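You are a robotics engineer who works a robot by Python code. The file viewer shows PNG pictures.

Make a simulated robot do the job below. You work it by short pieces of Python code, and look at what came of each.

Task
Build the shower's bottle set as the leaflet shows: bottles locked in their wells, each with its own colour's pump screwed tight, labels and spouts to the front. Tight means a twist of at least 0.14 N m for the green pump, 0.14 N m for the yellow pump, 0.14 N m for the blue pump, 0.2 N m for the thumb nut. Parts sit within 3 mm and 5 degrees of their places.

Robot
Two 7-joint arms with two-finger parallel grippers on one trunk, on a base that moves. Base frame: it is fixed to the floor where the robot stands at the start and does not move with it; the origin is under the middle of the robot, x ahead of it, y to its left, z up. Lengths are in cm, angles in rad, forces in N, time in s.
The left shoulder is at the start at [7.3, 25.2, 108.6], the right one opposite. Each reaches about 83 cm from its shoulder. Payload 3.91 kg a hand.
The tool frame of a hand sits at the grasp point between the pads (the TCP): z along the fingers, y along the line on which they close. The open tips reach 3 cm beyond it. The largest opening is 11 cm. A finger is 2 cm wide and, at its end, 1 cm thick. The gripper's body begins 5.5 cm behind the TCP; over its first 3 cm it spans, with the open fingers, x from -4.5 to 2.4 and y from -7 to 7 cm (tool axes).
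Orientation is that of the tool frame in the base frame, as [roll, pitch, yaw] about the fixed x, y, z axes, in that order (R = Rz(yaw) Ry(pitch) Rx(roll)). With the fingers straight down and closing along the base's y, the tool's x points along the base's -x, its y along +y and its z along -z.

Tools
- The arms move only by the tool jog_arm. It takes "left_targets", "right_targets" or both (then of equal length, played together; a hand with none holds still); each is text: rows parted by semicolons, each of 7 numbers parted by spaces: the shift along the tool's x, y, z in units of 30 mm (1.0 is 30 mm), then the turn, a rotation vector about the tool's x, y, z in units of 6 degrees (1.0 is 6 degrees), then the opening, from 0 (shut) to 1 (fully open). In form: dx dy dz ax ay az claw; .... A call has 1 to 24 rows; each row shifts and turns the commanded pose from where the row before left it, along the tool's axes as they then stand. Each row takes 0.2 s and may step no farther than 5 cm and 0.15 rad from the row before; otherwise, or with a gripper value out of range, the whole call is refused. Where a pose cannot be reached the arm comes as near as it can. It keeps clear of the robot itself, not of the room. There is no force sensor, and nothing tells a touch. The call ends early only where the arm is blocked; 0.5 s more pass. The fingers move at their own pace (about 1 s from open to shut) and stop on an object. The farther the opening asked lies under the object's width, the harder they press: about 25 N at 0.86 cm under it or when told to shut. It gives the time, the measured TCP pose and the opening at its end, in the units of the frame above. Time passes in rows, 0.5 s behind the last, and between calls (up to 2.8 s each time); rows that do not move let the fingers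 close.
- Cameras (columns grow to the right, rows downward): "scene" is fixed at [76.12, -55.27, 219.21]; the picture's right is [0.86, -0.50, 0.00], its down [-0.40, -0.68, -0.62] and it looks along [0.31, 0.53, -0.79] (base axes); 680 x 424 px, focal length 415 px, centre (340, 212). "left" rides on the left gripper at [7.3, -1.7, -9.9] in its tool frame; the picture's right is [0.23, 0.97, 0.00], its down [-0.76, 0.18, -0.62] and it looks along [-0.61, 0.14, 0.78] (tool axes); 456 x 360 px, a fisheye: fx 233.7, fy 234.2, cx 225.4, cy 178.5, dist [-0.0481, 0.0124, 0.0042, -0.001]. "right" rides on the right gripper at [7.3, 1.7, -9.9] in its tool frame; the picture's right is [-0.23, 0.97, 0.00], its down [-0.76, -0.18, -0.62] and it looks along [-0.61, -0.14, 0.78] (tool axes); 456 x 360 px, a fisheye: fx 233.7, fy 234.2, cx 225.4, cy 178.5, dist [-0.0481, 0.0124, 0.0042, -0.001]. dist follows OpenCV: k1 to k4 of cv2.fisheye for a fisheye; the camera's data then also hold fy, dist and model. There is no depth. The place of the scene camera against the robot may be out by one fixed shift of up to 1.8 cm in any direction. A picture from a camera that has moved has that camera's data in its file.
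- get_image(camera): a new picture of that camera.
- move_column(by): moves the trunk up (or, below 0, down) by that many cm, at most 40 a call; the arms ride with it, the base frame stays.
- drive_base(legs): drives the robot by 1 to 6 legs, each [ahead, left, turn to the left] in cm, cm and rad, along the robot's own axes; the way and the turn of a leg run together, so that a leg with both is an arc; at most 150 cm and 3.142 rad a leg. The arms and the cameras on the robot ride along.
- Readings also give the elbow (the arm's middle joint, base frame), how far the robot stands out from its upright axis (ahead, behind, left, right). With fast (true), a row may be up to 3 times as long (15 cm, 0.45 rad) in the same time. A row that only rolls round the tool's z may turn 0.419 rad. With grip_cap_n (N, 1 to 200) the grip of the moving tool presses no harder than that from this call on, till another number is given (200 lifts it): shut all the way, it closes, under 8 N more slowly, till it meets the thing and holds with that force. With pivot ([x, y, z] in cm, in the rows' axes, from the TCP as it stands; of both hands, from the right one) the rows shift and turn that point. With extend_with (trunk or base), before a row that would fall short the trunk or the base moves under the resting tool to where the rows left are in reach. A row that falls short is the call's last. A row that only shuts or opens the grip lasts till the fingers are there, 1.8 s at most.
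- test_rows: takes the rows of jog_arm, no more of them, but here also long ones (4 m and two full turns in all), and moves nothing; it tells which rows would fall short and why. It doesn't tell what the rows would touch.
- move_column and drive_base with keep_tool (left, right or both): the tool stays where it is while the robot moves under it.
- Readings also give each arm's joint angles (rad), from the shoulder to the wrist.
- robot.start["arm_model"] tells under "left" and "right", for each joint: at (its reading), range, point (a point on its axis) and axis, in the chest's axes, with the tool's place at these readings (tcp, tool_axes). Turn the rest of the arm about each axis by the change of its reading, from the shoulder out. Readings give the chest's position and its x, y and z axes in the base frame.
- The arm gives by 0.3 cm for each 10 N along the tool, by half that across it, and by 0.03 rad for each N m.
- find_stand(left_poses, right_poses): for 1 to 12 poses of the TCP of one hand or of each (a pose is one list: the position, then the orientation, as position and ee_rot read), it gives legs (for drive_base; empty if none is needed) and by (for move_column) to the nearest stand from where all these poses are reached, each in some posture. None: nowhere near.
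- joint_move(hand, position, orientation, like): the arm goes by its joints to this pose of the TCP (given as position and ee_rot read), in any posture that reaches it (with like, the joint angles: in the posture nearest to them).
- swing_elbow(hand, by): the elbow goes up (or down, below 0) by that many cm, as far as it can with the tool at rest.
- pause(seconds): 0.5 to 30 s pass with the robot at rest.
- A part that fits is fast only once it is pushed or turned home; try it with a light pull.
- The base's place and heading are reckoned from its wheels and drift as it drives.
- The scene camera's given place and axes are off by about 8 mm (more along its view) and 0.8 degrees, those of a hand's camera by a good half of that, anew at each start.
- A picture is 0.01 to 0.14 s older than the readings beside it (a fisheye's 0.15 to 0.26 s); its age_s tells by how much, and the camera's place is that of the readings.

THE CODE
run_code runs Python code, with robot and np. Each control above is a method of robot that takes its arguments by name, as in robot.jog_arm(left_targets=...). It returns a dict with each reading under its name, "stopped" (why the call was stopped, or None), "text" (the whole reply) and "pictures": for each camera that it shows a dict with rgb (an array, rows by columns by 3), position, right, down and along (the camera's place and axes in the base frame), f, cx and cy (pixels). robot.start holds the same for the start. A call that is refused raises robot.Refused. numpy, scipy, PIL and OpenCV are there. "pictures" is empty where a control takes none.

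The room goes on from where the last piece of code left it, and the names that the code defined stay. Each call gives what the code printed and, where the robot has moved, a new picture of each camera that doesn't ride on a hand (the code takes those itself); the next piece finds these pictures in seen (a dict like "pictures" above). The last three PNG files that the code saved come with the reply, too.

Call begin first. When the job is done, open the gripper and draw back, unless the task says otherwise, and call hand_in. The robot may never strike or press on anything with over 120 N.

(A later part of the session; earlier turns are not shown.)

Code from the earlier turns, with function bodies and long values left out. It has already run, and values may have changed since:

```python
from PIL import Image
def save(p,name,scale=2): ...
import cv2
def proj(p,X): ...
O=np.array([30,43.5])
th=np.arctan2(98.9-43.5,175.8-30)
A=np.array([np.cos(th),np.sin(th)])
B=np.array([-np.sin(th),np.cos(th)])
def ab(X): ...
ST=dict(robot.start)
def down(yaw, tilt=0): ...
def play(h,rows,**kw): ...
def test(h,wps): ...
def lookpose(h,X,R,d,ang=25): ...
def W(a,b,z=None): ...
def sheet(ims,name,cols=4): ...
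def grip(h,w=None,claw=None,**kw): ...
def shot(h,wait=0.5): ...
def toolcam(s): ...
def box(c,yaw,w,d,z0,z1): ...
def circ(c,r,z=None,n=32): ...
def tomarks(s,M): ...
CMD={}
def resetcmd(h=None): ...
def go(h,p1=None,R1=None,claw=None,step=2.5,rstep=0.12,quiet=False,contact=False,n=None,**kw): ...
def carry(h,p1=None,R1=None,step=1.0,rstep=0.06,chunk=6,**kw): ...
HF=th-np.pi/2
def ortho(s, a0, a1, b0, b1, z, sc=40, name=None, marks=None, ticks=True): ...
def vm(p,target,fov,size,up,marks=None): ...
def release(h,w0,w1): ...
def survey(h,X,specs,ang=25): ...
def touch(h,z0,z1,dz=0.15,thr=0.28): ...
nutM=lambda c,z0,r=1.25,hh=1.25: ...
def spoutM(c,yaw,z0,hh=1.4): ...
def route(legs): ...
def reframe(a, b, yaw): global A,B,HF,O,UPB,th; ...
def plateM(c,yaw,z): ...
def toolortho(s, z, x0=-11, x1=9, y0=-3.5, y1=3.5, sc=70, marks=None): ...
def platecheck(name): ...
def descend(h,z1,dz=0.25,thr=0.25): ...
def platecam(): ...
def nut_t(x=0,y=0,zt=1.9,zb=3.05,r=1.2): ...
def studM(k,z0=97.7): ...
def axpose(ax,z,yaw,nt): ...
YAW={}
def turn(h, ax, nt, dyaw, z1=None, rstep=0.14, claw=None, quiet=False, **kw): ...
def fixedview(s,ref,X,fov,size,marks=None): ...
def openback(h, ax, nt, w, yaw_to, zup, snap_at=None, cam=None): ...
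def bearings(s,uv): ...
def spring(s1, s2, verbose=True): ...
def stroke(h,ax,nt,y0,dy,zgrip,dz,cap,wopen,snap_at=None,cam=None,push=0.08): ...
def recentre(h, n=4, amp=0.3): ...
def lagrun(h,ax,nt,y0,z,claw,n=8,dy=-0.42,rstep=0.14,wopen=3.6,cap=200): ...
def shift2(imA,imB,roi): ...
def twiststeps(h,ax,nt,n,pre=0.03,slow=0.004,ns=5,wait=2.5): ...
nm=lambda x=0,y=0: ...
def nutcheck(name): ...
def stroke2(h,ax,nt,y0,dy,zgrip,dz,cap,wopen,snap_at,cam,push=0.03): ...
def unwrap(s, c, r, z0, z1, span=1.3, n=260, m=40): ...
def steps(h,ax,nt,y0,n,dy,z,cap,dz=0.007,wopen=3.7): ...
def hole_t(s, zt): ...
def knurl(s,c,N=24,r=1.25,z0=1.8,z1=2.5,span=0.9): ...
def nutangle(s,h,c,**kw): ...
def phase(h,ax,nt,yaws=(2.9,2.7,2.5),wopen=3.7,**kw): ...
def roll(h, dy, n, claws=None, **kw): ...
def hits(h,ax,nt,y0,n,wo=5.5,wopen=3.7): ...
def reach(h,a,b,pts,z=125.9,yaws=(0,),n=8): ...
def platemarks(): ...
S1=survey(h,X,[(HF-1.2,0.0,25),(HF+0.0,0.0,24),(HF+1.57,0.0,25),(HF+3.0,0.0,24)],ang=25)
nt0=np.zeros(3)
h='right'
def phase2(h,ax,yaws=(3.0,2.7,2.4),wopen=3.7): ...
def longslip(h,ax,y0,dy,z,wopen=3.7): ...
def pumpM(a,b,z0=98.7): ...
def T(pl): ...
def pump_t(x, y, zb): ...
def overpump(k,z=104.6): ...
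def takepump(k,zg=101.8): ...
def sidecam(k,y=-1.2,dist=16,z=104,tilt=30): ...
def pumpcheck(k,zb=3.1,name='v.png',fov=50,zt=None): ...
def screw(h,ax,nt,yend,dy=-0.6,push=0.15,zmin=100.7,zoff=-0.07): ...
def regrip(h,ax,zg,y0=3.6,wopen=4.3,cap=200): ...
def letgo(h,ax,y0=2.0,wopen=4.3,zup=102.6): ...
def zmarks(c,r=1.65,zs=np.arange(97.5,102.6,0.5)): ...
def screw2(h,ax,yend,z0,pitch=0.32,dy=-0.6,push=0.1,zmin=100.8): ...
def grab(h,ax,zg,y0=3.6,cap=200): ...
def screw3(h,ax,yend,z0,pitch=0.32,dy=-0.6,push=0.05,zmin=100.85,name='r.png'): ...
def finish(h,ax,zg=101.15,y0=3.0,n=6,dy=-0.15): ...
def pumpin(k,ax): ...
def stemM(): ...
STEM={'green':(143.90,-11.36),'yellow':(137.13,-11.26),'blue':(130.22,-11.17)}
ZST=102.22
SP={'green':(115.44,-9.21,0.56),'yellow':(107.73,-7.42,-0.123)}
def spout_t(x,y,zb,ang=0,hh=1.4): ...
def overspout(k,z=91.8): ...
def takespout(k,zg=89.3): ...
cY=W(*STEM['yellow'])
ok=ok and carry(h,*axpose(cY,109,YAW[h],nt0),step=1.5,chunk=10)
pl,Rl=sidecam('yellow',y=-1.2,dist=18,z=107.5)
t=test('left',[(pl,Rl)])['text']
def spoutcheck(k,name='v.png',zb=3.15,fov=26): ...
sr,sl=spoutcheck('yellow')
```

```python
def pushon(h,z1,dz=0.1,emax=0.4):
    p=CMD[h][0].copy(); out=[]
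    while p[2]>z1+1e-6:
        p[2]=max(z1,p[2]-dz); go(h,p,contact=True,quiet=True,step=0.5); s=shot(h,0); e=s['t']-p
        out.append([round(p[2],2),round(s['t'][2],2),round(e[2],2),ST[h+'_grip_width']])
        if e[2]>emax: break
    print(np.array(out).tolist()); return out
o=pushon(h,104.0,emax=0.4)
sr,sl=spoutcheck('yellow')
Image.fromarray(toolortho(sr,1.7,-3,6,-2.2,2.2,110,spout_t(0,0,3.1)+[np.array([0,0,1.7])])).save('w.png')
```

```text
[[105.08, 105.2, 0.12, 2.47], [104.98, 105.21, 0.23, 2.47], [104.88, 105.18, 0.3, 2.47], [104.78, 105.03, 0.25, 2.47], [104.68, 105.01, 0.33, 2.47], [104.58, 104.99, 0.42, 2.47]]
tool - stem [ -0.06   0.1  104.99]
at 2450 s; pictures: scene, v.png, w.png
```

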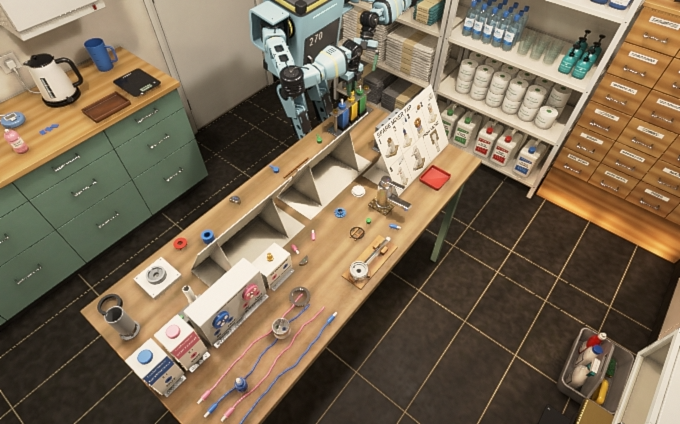

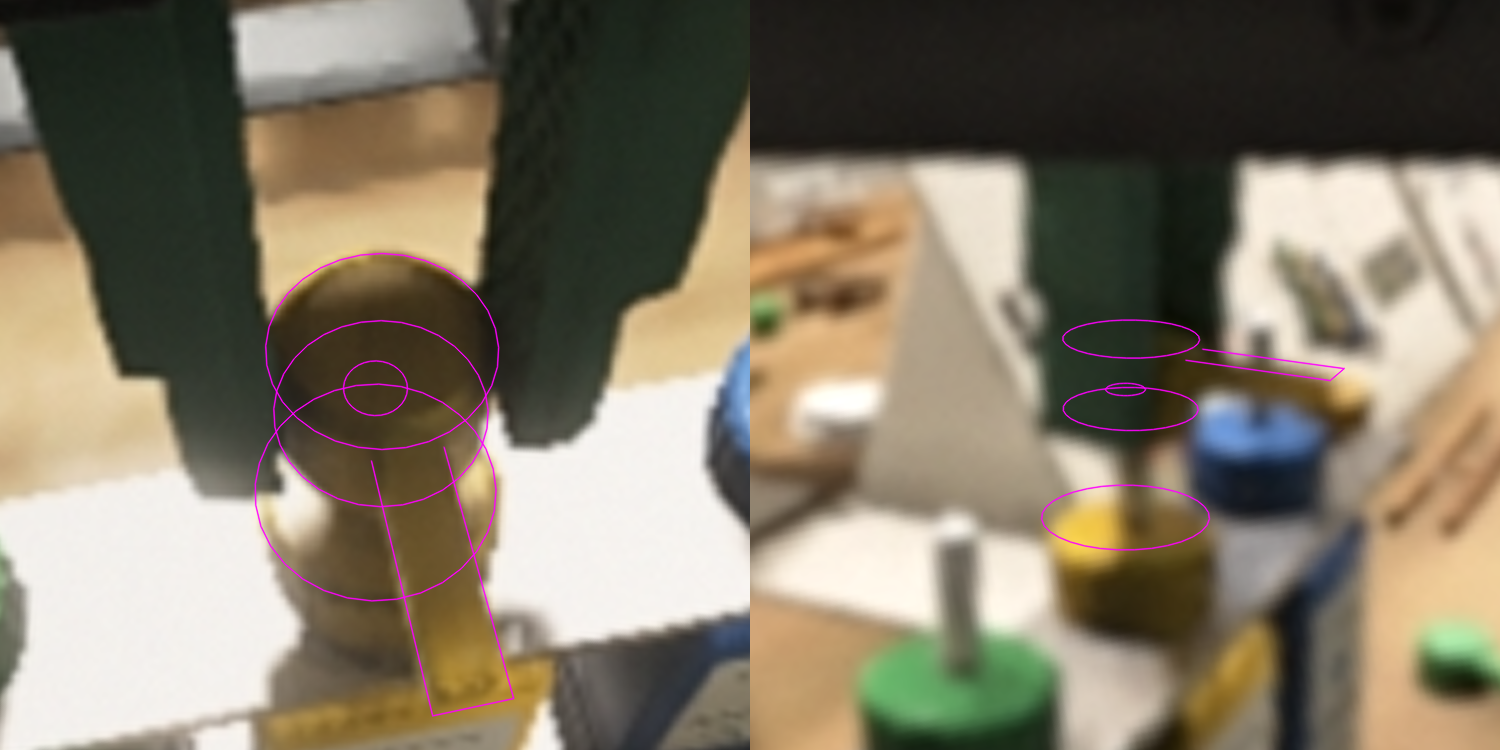

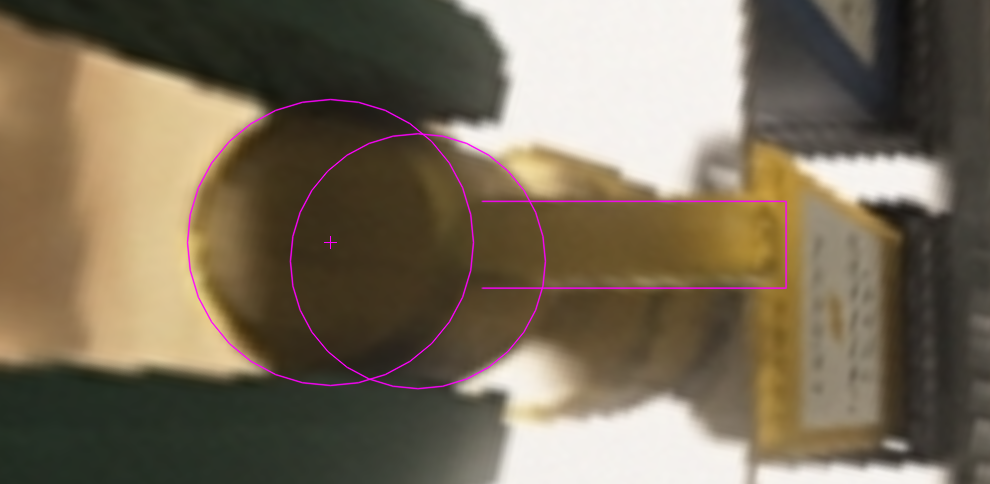

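```python
o=pushon(h,103.8,emax=0.6)
sr,sl=spoutcheck('yellow')
Image.fromarray(toolortho(sr,1.7,-3,6,-2.2,2.2,110,spout_t(0,0,3.1)+[np.array([0,0,1.7])])).save('w.png')
```

```text
[[104.48, 105.08, 0.6, 2.47]]
tool - stem [ -0.13   0.06 105.03]
at 2451 s; pictures: scene, v.png, w.png
```

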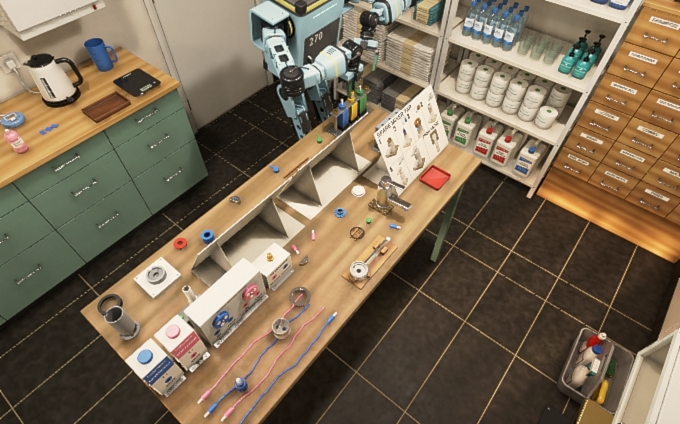

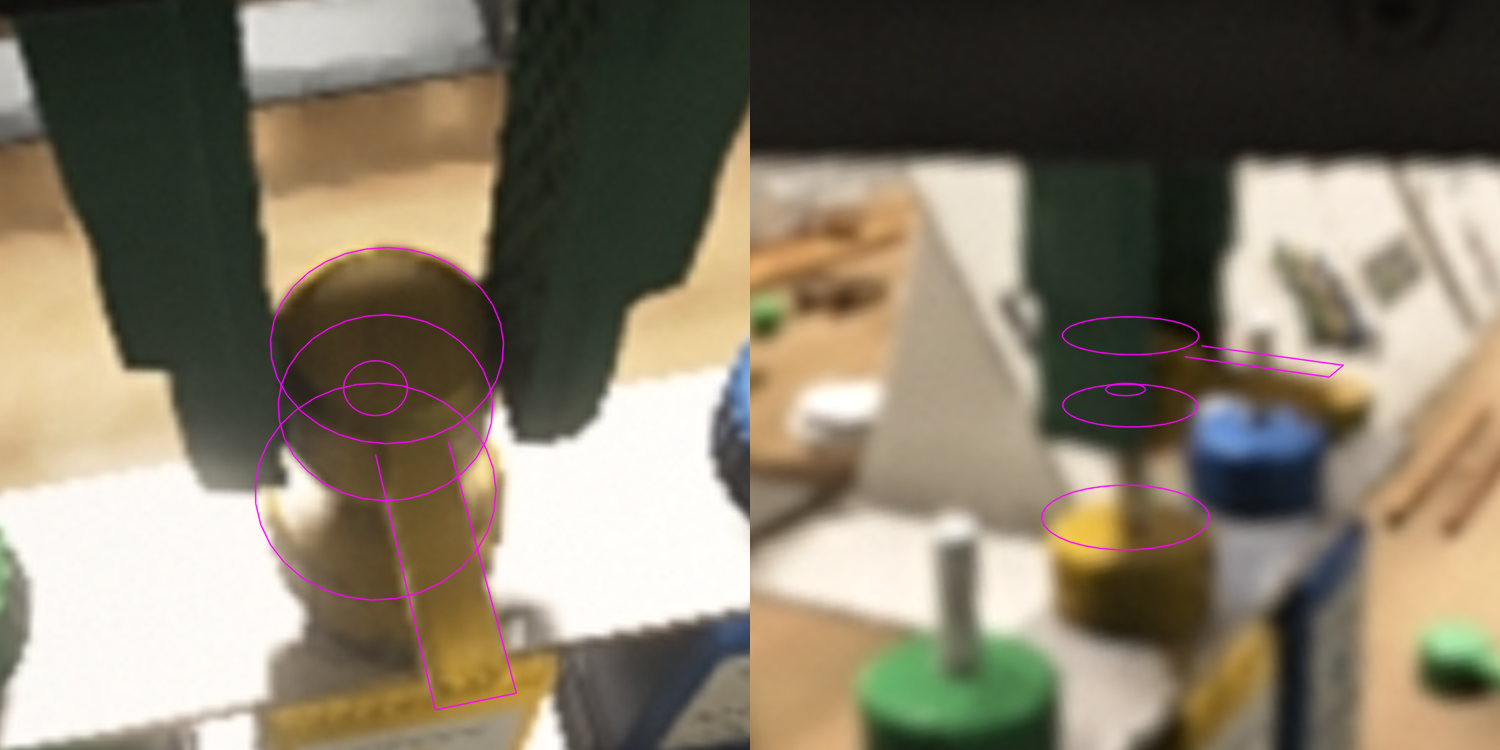

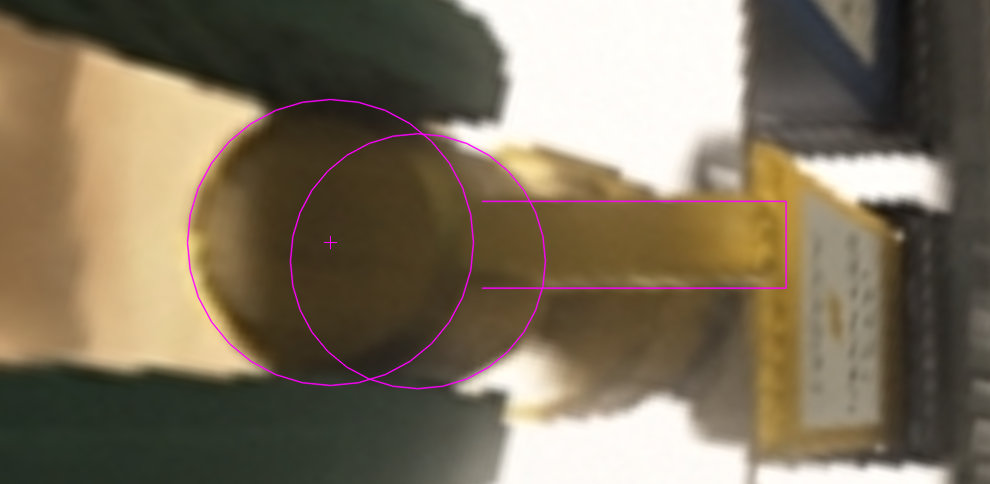

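```python
def zs(h,zl):
    p=CMD[h][0].copy(); out=[]
    for z in zl:
        p[2]=z; go(h,p,contact=True,quiet=True,step=0.5); s=shot(h,0); out.append([round(z,2),round(s['t'][2],2),round(s['t'][2]-z,2)])
    print(np.array(out).tolist())
zs(h,[104.7,104.9,105.0,105.1,105.2,105.3])
sr,sl=spoutcheck('yellow')
```

```text
[[104.7, 104.87, 0.17], [104.9, 104.83, -0.07], [105.0, 104.9, -0.1], [105.1, 104.9, -0.2], [105.2, 104.91, -0.29], [105.3, 105.37, 0.07]]
tool - stem [ -0.16   0.2  105.37]
at 2455 s; pictures: scene, v.png
```

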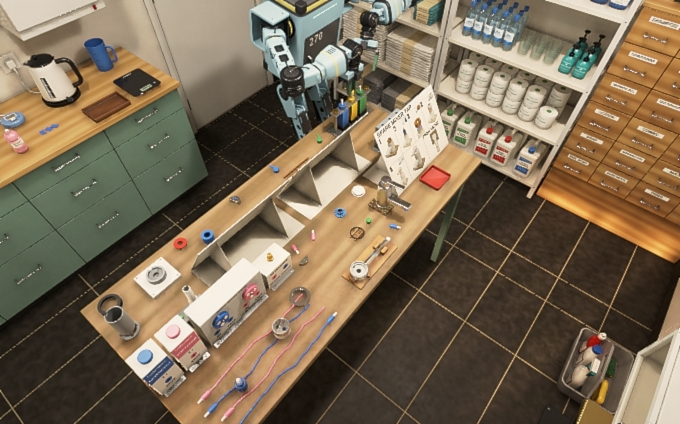

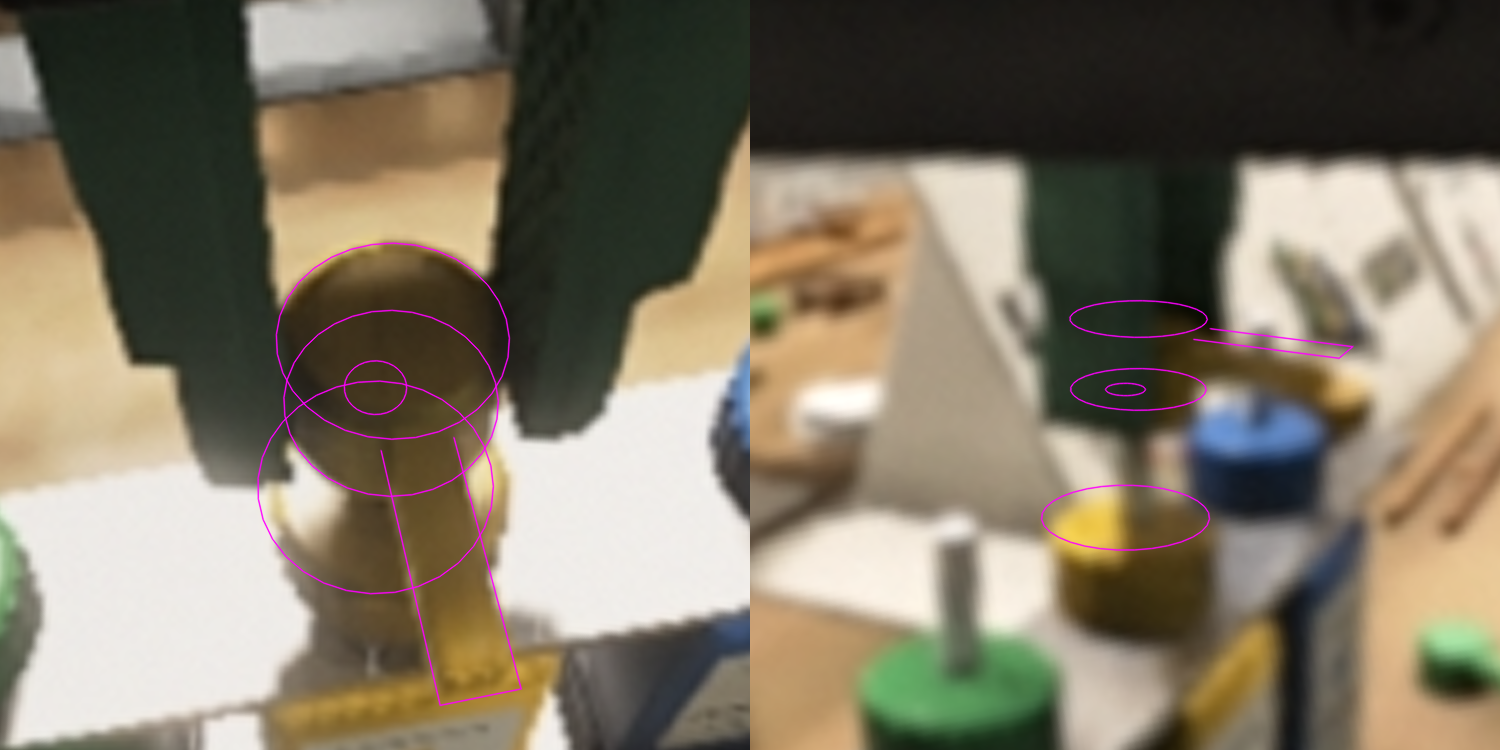

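```python
go(h,*axpose(cY,111,YAW[h],nt0),step=0.8,contact=True); resetcmd(h)
def leaf(a,z): return W(a,-17.5-0.56*(z-86.2),z)
R1=down(HF,0.4); p1=lookpose(h,leaf(98,98),R1,30,38); print(ab(p1))
wps=[(W(118,-6,111),down(HF)),(p1,R1)]; t=test(h,wps)['text']; print(t)
if 'every row' in t:
    carry(h,*wps[0],step=2,chunk=10); carry(h,*wps[1],step=2,rstep=0.08,chunk=10); s=shot(h)
    Image.fromarray(vm(s,leaf(98,98),80,(1300,900),(0,0,1))).save('v.png')
```

```text
right at [166.24  84.82 111.05] err [-0.04  0.12  0.05] rot [ 0.002 -0.002  0.   ] w 2.47
[ 98.395  -8.533 106.27 ]
every row is in reach
right at [146.37  85.11 110.92] err [-0.07  0.1  -0.08] rot [-0.005  0.002 -0.008] w 2.47
right at [127.87  77.71 106.23] err [-0.22  0.07 -0.04] rot [-0.    -0.003  0.   ] w 2.47
at 2463 s; pictures: scene, v.png
```

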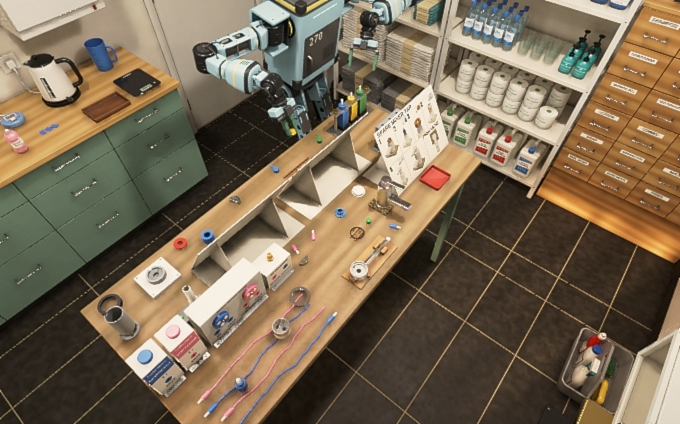

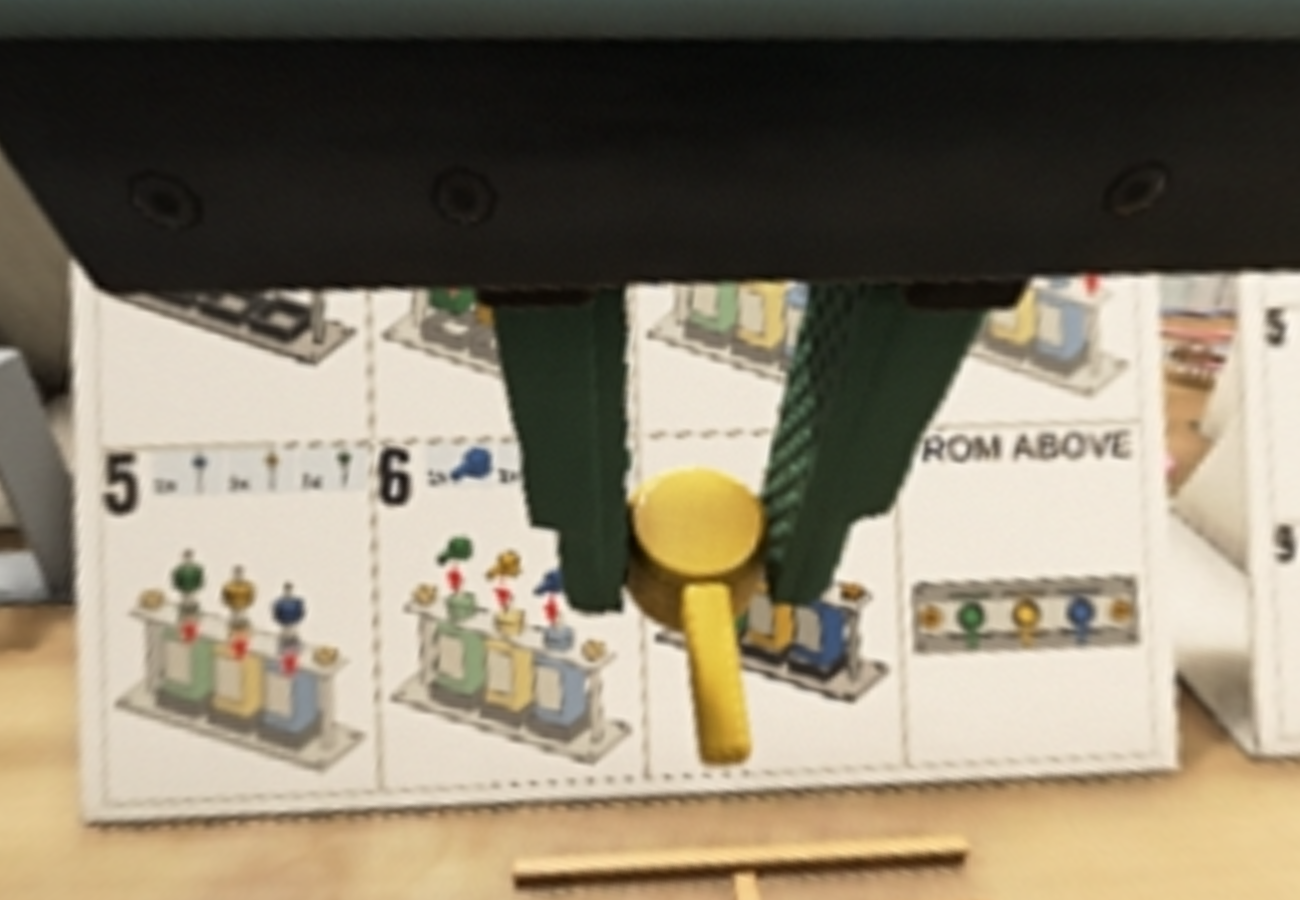

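```python
tg=leaf(94,92.5)
def leafclear(p,R):
    pts=[[x,y,z] for x in(-4.5,2.4) for y in(-7.5,7.5) for z in(-5.5,-9)]+[[x,y,3.2] for x in(-1.3,4.2) for y in(-2.5,2.5)]+[[10,y,-8] for y in (-3,5)]
    Q=np.array([ab(p+R@q) for q in pts]); d=(Q[:,1]+17.5+0.56*(Q[:,2]-86.2))/1.146
    return d.min().round(1),(Q[:,2].min()-86.2).round(1)
SL=[]
for y,tl,d,ang in [(HF,0.75,19,12),(HF+0.15,0.75,18.5,8)]:
    R1=down(y,tl); p1=lookpose(h,tg,R1,d,ang); cl=leafclear(p1,R1); t=test(h,[(p1,R1)])['text']; print(ab(p1).round(1),cl,t)
    if 'every row' in t and min(cl)>2.5:
        carry(h,p1,R1,step=1.5,rstep=0.08,chunk=10); SL.append(shot(h))
def leaforth(s,a0,a1,z0,z1,sc=90):
    uu,vv=np.meshgrid(np.arange(int((a1-a0)*sc)),np.arange(int((z1-z0)*1.146*sc))); a=a1-uu/sc; z=z1-vv/sc/1.146; b=-17.5-0.56*(z-86.2)
    X=np.concatenate([O+a[...,None]*A+b[...,None]*B,z[...,None]],-1); m=proj(s,X).astype(np.float32); return cv2.remap(s['rgb'],m[...,0],m[...,1],cv2.INTER_LANCZOS4)
if SL: sheet([leaforth(s,88,100,87,97,65) for s in SL],'v.png',2)
```

```text
[ 93.6 -17.6 101.1] (np.float64(3.8), np.float64(9.7)) every row is in reach
right at [125.95  67.55 100.97] err [ 0.2  -0.12 -0.14] rot [ 0.003 -0.     0.005] w 2.47
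[ 93.3 -18.9 101.9] (np.float64(2.7), np.float64(10.4)) every row is in reach
right at [125.8   66.27 101.79] err [ 0.09 -0.08 -0.06] rot [-0.007 -0.001 -0.006] w 2.47
at 2466 s; pictures: scene, v.png
```

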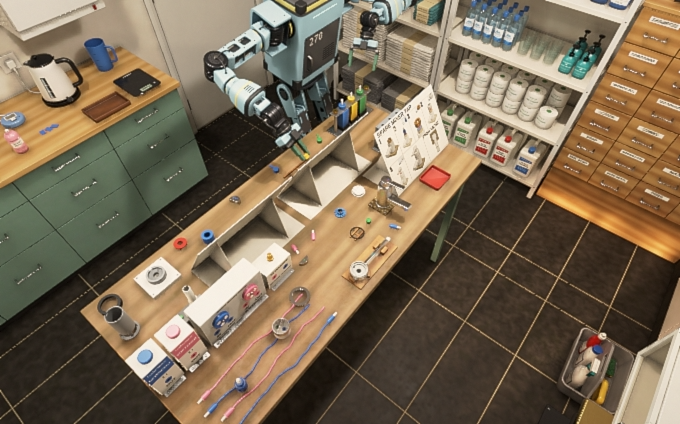

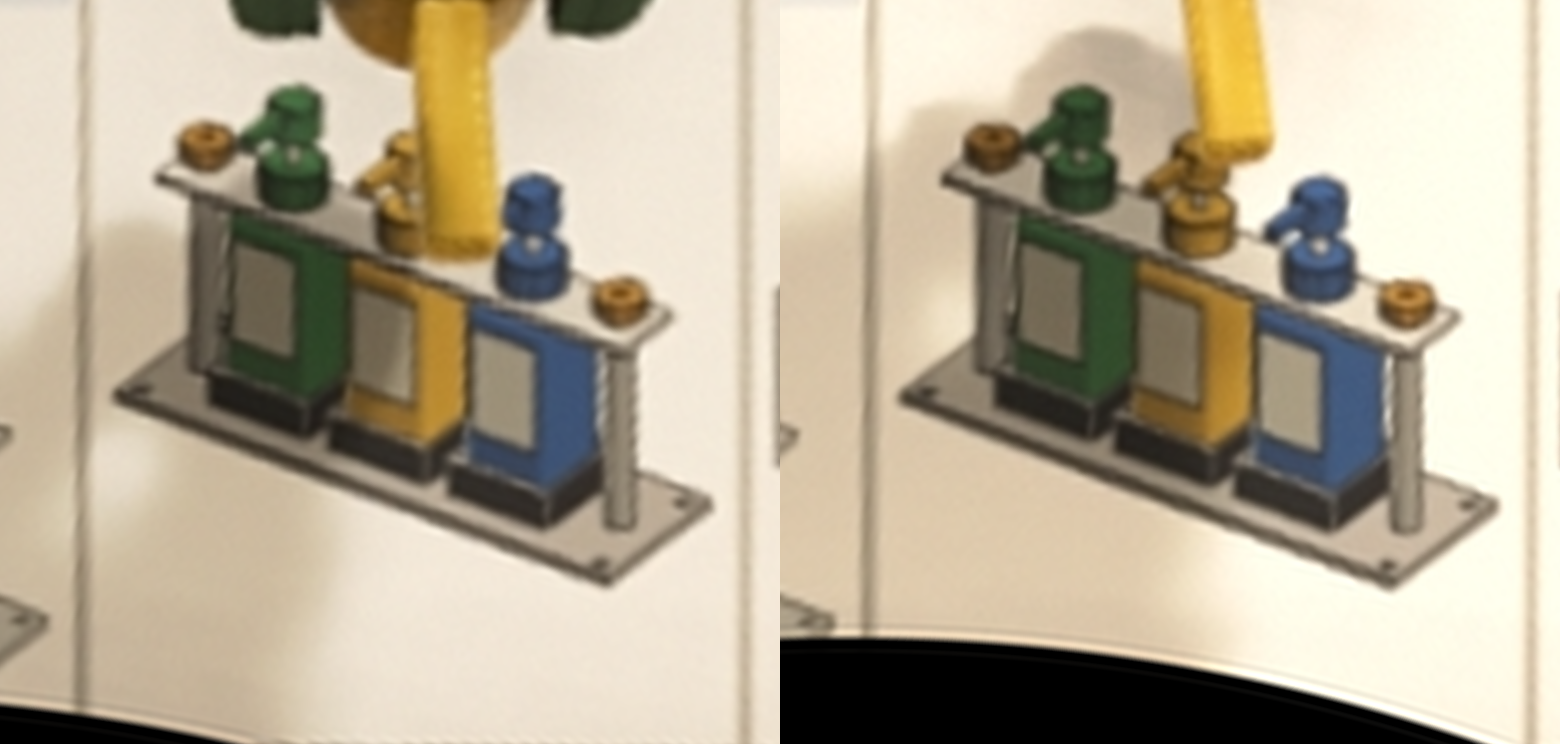

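```python
im=leaforth(SL[1],88,100,87,97,130)
s_,ph_,el_=43.2,np.radians(35.3),np.radians(32)
def lp(P):  # u along the rack to the right, v to the front, z
    P=np.atleast_2d(P); return np.c_[(1199.5-780)*2+s_*(P[:,0]*np.cos(ph_)-P[:,1]*np.sin(ph_)),218*2+s_*((P[:,0]*np.sin(ph_)+P[:,1]*np.cos(ph_))*np.sin(el_)-(P[:,2]-99.3)*np.cos(el_))]
def drawm(im,M,col):
    for m in M: cv2.polylines(im,[np.round(lp(m)*16).astype(np.int32)],False,col,1,cv2.LINE_AA,4)
M=[circ((u,0,99.3),1.25) for u in(-11.77,11.77)]+[circ((u,0,z),1.65) for u in(-6.8,0,6.8) for z in(98.07,99.62)]+[circ((u,0,z),1.3) for u in(-6.8,6.8) for z in(101.8,103.2)]
im2=im.copy(); drawm(im2,M,(255,0,255))
Image.fromarray(np.vstack([im[100:740,250:1450],im2[100:740,250:1450]])).save('v.png')
R1=down(HF,0.4)
carry(h,W(96,-7,108),R1,step=1.5,rstep=0.08,chunk=10)
carry(h,W(118,-6,110),down(HF),step=2,rstep=0.08,chunk=12)
carry(h,*axpose(cY,109,YAW[h],nt0),step=1.5,chunk=14)
```

```text
right at [125.36  78.45 108.1 ] err [-0.03 -0.08  0.1 ] rot [ 0.004 -0.     0.002] w 2.47
right at [146.36  85.12 110.07] err [-0.08  0.11  0.07] rot [ 0.001 -0.     0.   ] w 2.47
right at [166.4   84.79 108.96] err [ 0.12  0.09 -0.04] rot [ 0.001  0.002 -0.002] w 2.47
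at 2475 s; pictures: scene, v.png
```

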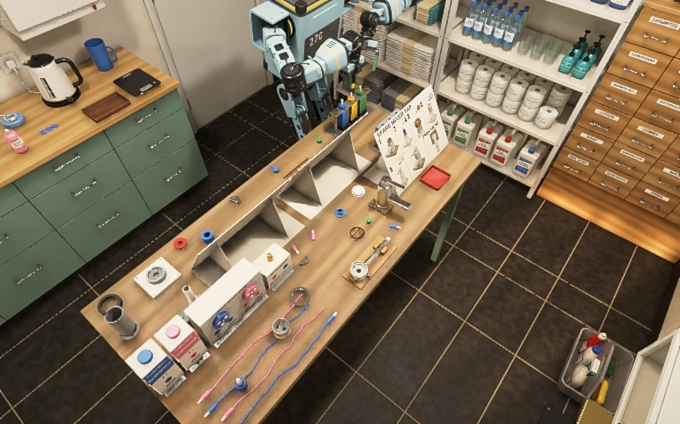

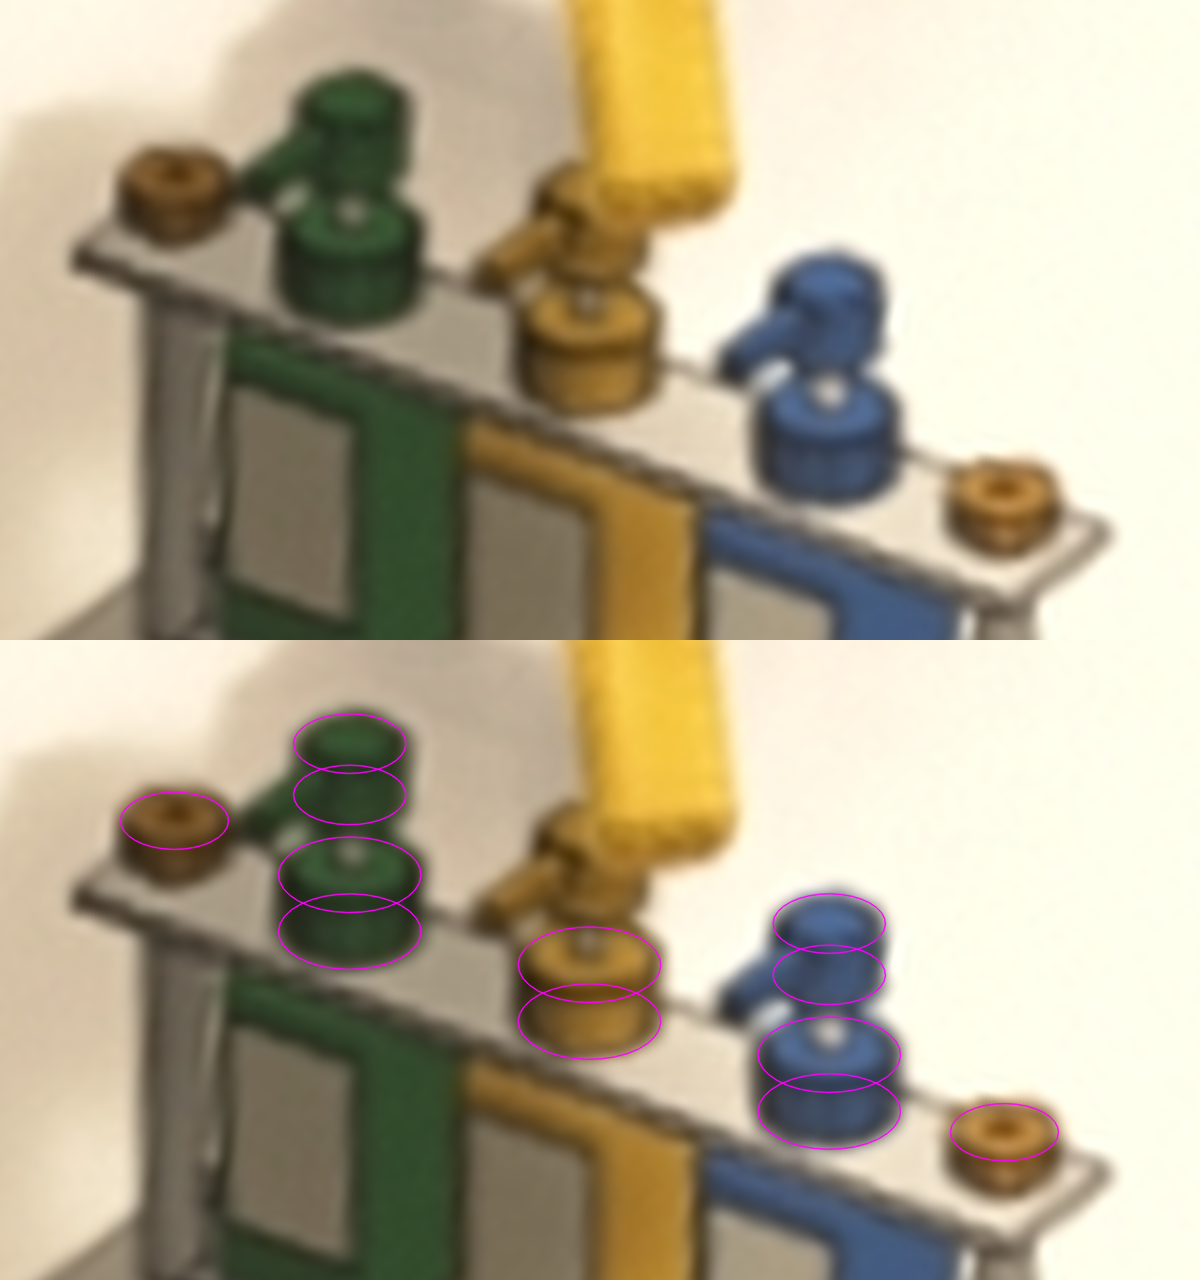

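```python
STEM['yellow']=(137.06,-11.20); cY=W(*STEM['yellow'])
recentre(h,4); go(h,*axpose(cY,106.0,YAW[h],nt0),step=0.8)
def pushtrack(k,zl,name='v.png',emax=0.75):
    p=CMD[h][0].copy(); out=[]; ims=[]; c=W(*STEM[k]); ref=None
    for z in zl:
        p[2]=z; go(h,p,contact=True,quiet=True,step=0.5); s=shot(h,0.5); sl=shot('left',0); ref=ref or sl
        e=s['t'][2]-z; out.append([round(z,2),round(s['t'][2],2),round(e,2),ST[h+'_grip_width']])
        im=fixedview(sl,ref,np.r_[c+0.8*B,102],15,(375,375),zmarks(c,1.7,np.arange(99.5,104.1,0.5))); cv2.putText(im,'%.2f'%z,(5,20),0,0.6,(255,255,0),2); ims.append(im)
        if e>emax: break
    print(np.array(out).tolist()); sheet(ims,name,4); return s
s=pushtrack('yellow',[105.6,105.3,105.1,104.9,104.7,104.5,104.35,104.9])
Image.fromarray(toolortho(s,1.7,-3,6,-2.2,2.2,110,spout_t(0,0,3.1)+[np.array([0,0,1.7])])).save('w.png')
```

```text
offset [-0.07 -0.    0.05] sd [0.01 0.05 0.06] rot [-0.    -0.    -0.001]
right at [166.27  84.9  105.95] err [ 0.08  0.16 -0.05] rot [ 0.001 -0.    -0.002] w 2.47
[[105.6, 105.58, -0.02, 2.47], [105.3, 105.39, 0.09, 2.47], [105.1, 105.24, 0.14, 2.47], [104.9, 105.16, 0.26, 2.47], [104.7, 105.01, 0.31, 2.47], [104.5, 104.77, 0.27, 2.47], [104.35, 104.53, 0.18, 2.47], [104.9, 104.73, -0.17, 2.47]]
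at 2487 s; pictures: scene, v.png, w.png
```

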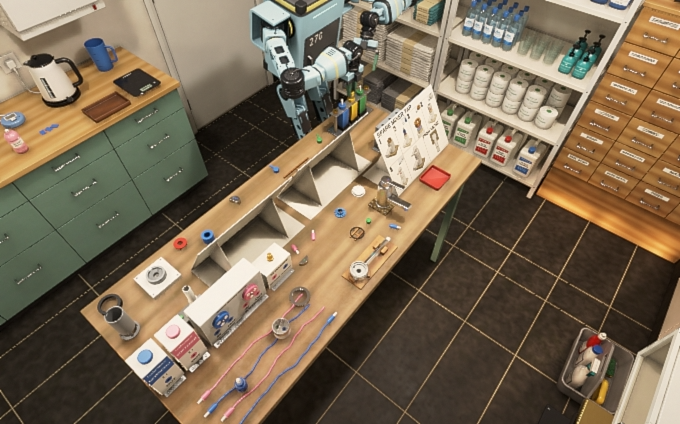

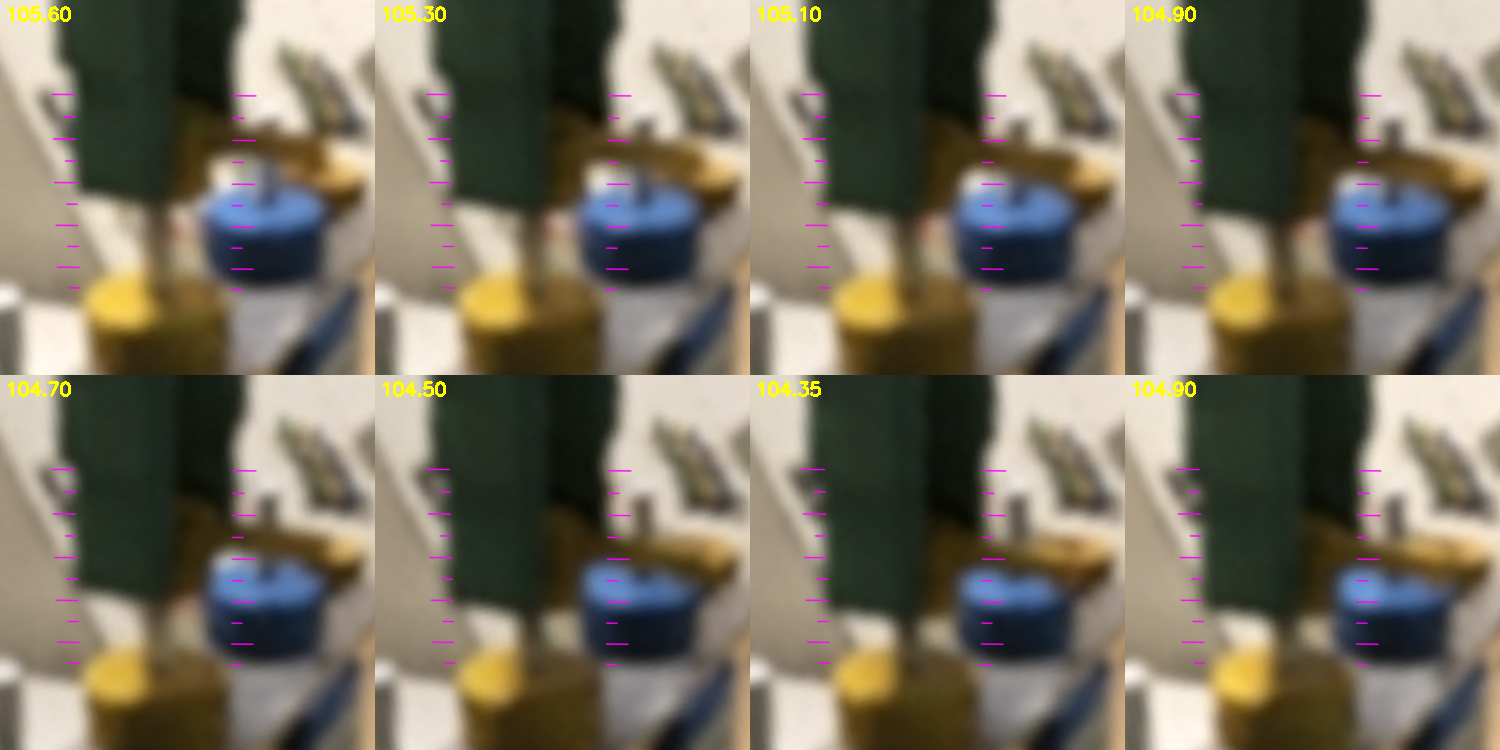

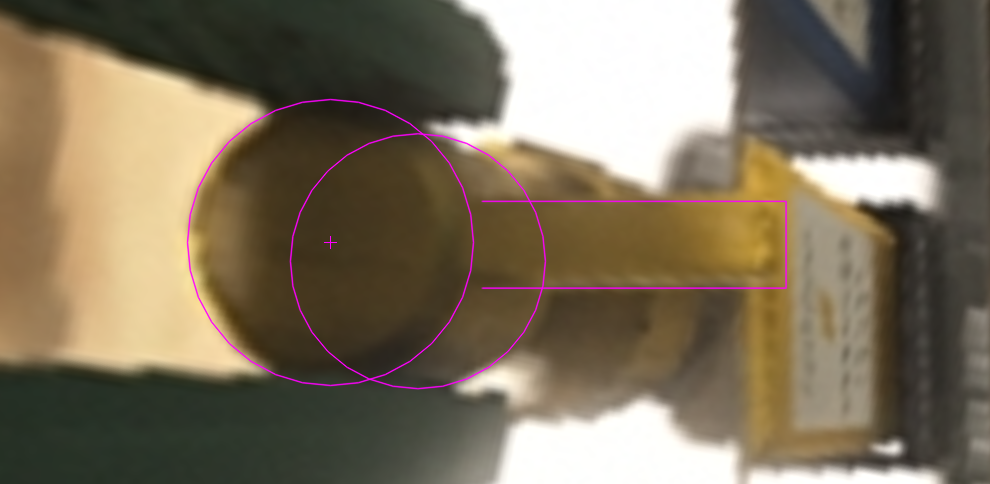

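```python
s=pushtrack('yellow',[104.6,104.4,104.25,104.1,103.95,103.8,104.3,104.6],emax=0.8)
Image.fromarray(toolortho(s,1.7,-3,6,-2.2,2.2,110,spout_t(0,0,3.1)+[np.array([0,0,1.7])])).save('w.png')
```

```text
[[104.6, 104.66, 0.06, 2.47], [104.4, 104.66, 0.26, 2.47], [104.25, 104.65, 0.4, 2.47], [104.1, 104.64, 0.54, 2.47], [103.95, 104.59, 0.64, 2.47], [103.8, 104.58, 0.78, 2.47], [104.3, 104.61, 0.31, 2.47], [104.6, 104.68, 0.08, 2.47]]
at 2495 s; pictures: scene, v.png, w.png
```

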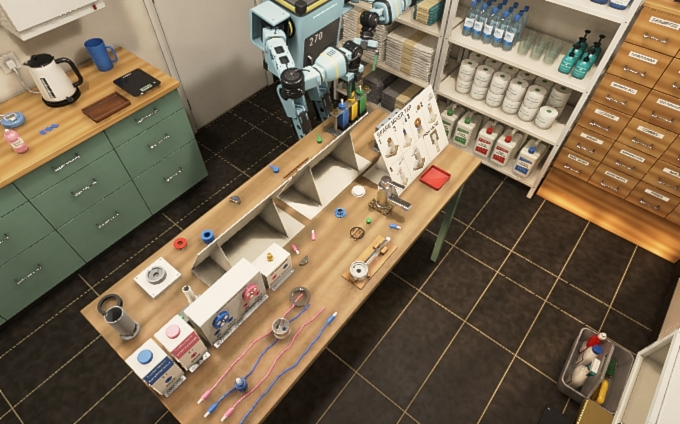

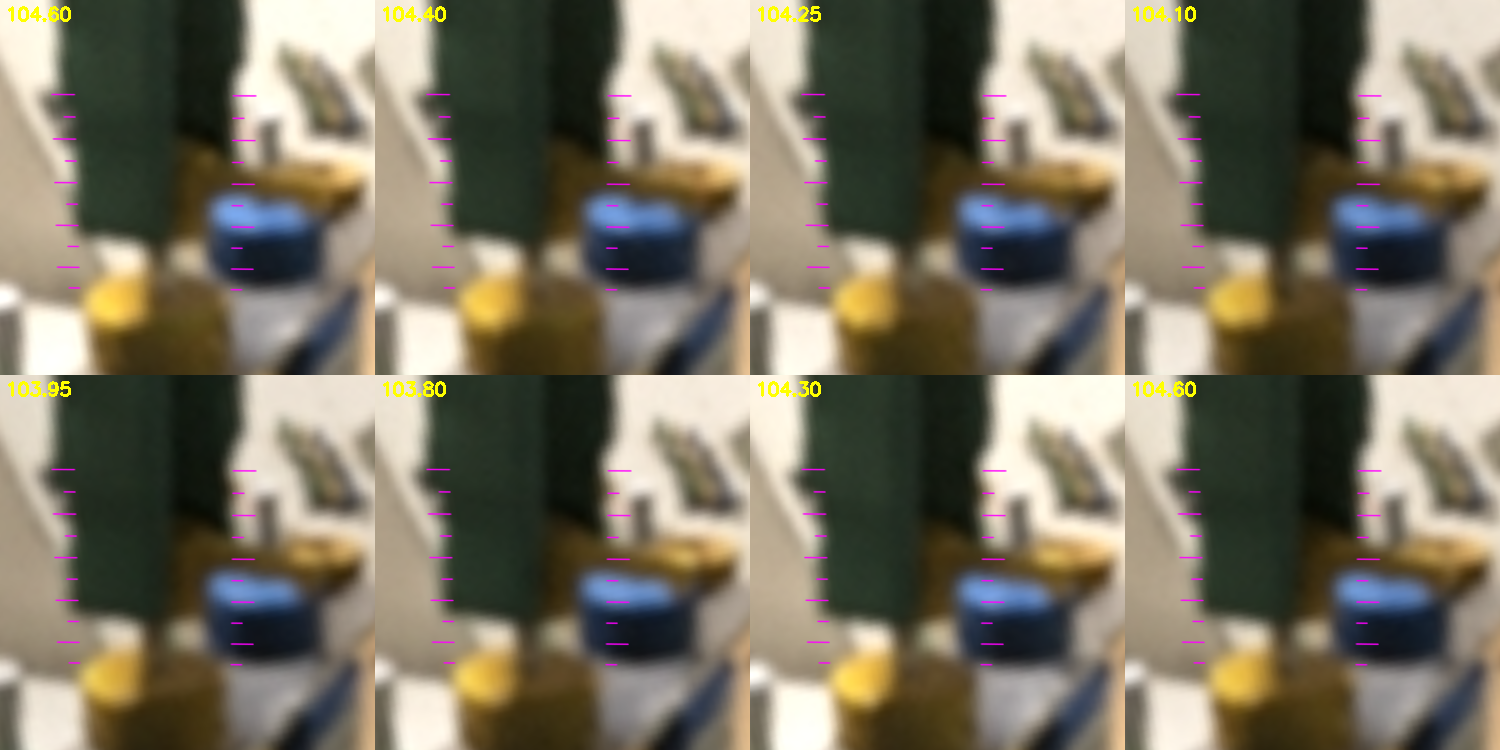

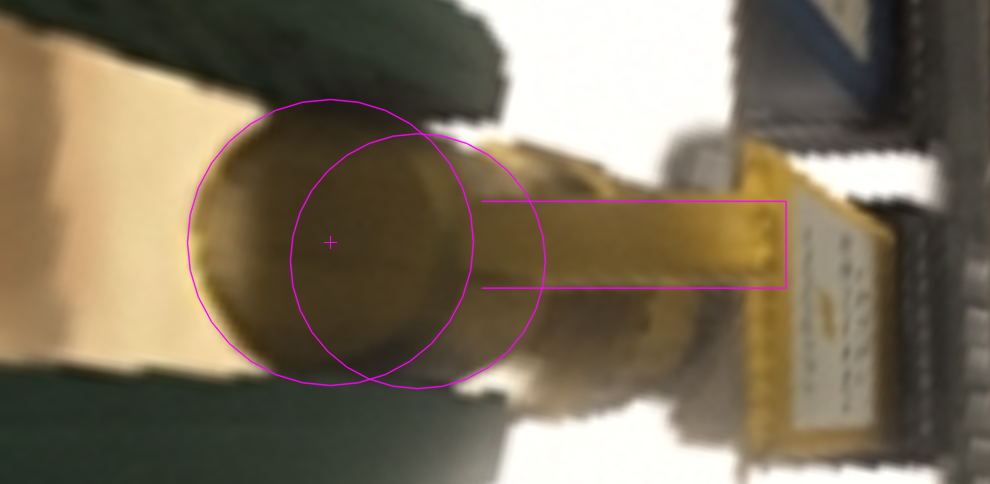

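```python
s=pushtrack('yellow',[104.75,104.9,104.3,104.62],emax=0.8)
release(h,2.5,4.2); go(h,CMD[h][0]+[0,0,5.5],step=1.0,contact=True); resetcmd(h)
s=shot(h); sl=shot('left',0)
def spM(k,ang=-0.013,zt=102.92):
    return spoutM(W(*STEM[k]),th+np.pi/2+ang,zt-1.45,1.45)
sheet([ortho(s,131,143,-15,-5,102.9,60,None,spM('yellow')),vm(sl,np.r_[cY,101.5],24,(720,600),(0,0,1),spM('yellow'))],'w.png',2)
```

```text
[[104.75, 104.69, -0.06, 2.47], [104.9, 104.62, -0.28, 2.47], [104.3, 104.65, 0.35, 2.47], [104.62, 104.65, 0.03, 2.47]]
right at [166.23  84.82 110.22] err [0.02 0.03 0.1 ] rot [-0.    -0.    -0.001] w 4.16
at 2503 s; pictures: scene, v.png, w.png
```

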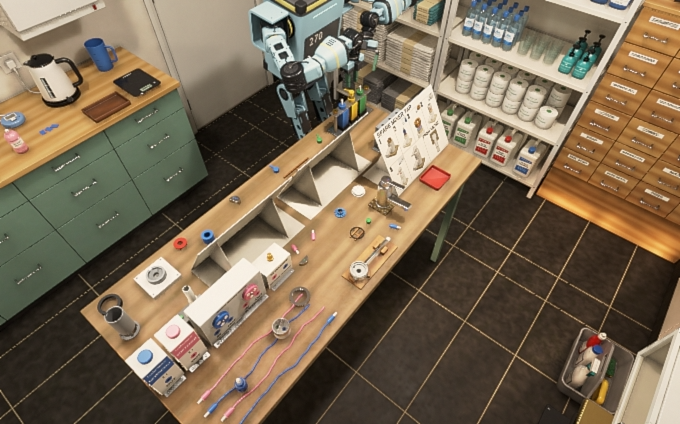

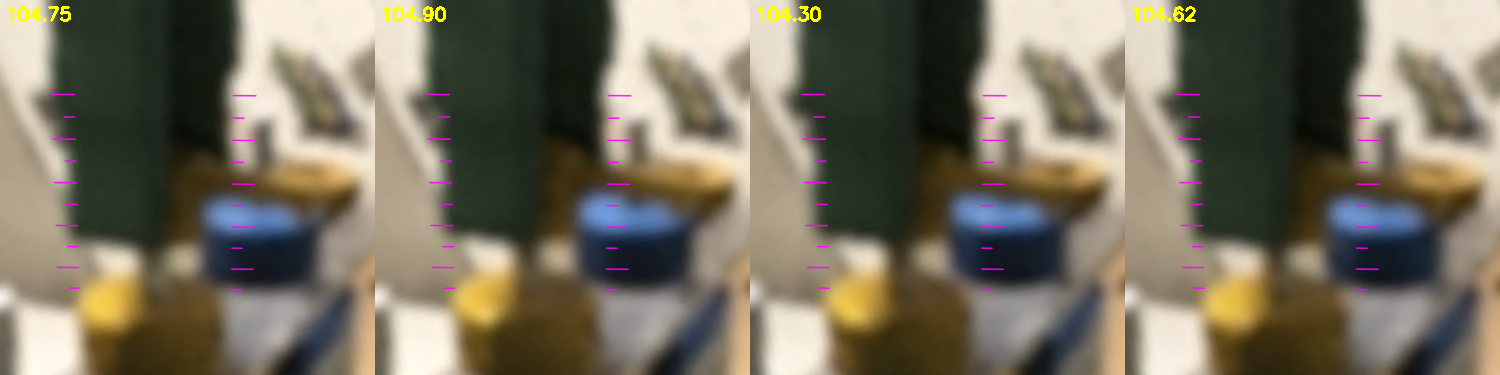

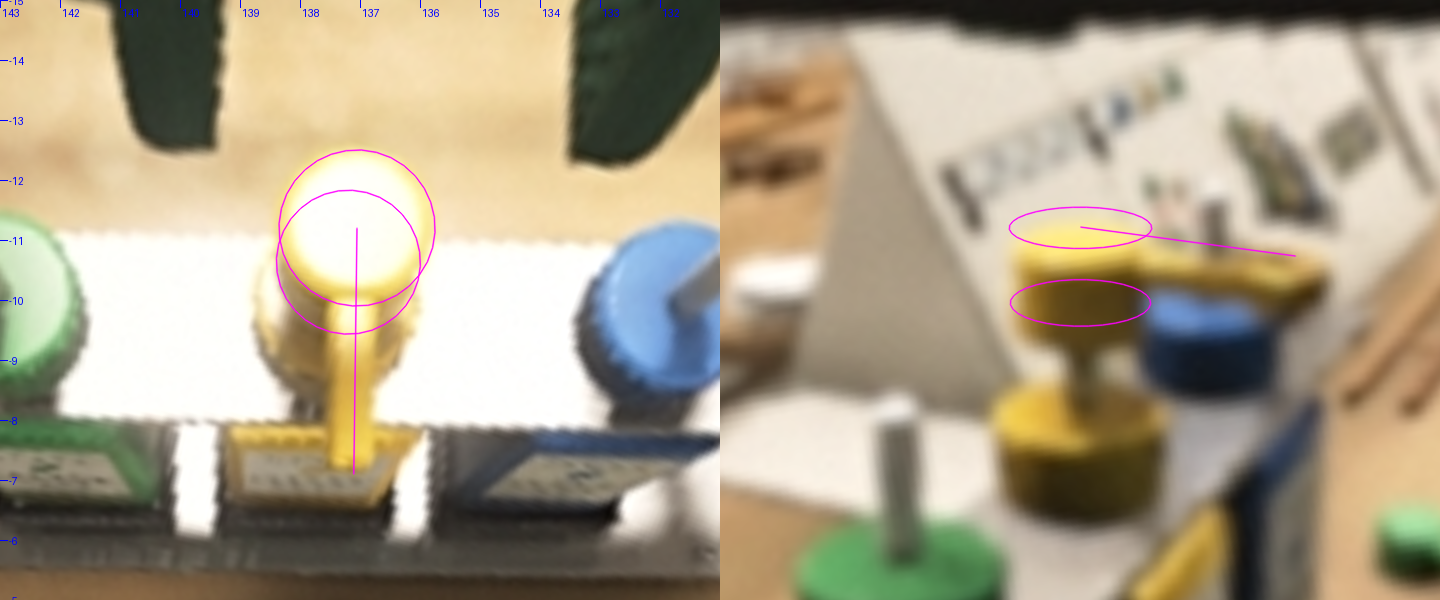

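```python
c=toolcam(s); sc_=50
uu,vv=np.meshgrid(np.arange(20*sc_),np.arange(10*sc_))
X=np.stack([np.full(uu.shape,2.4),-10+uu/sc_,-3-vv/sc_],-1); m=proj(c,X).astype(np.float32); im=cv2.remap(s['rgb'],m[...,0],m[...,1],cv2.INTER_CUBIC)
im=np.clip(im.astype(float)**0.6*255**0.4,0,255).astype(np.uint8)
for y in range(-9,10): cv2.line(im,((y+10)*sc_,0),((y+10)*sc_,10 if abs(y)!=7 else 500),(255,0,255),1)
for z in range(4,13): cv2.line(im,(0,(z-3)*sc_),(12,(z-3)*sc_),(255,0,255),1)
Image.fromarray(im).save('v.png'); save(s,'r.png',2)
Image.fromarray(ortho(S1[1],120,134,-16,-6,97.7,60,None)).save('o.png')
```

```text
at 2503 s; pictures: v.png, r.png, o.png
```

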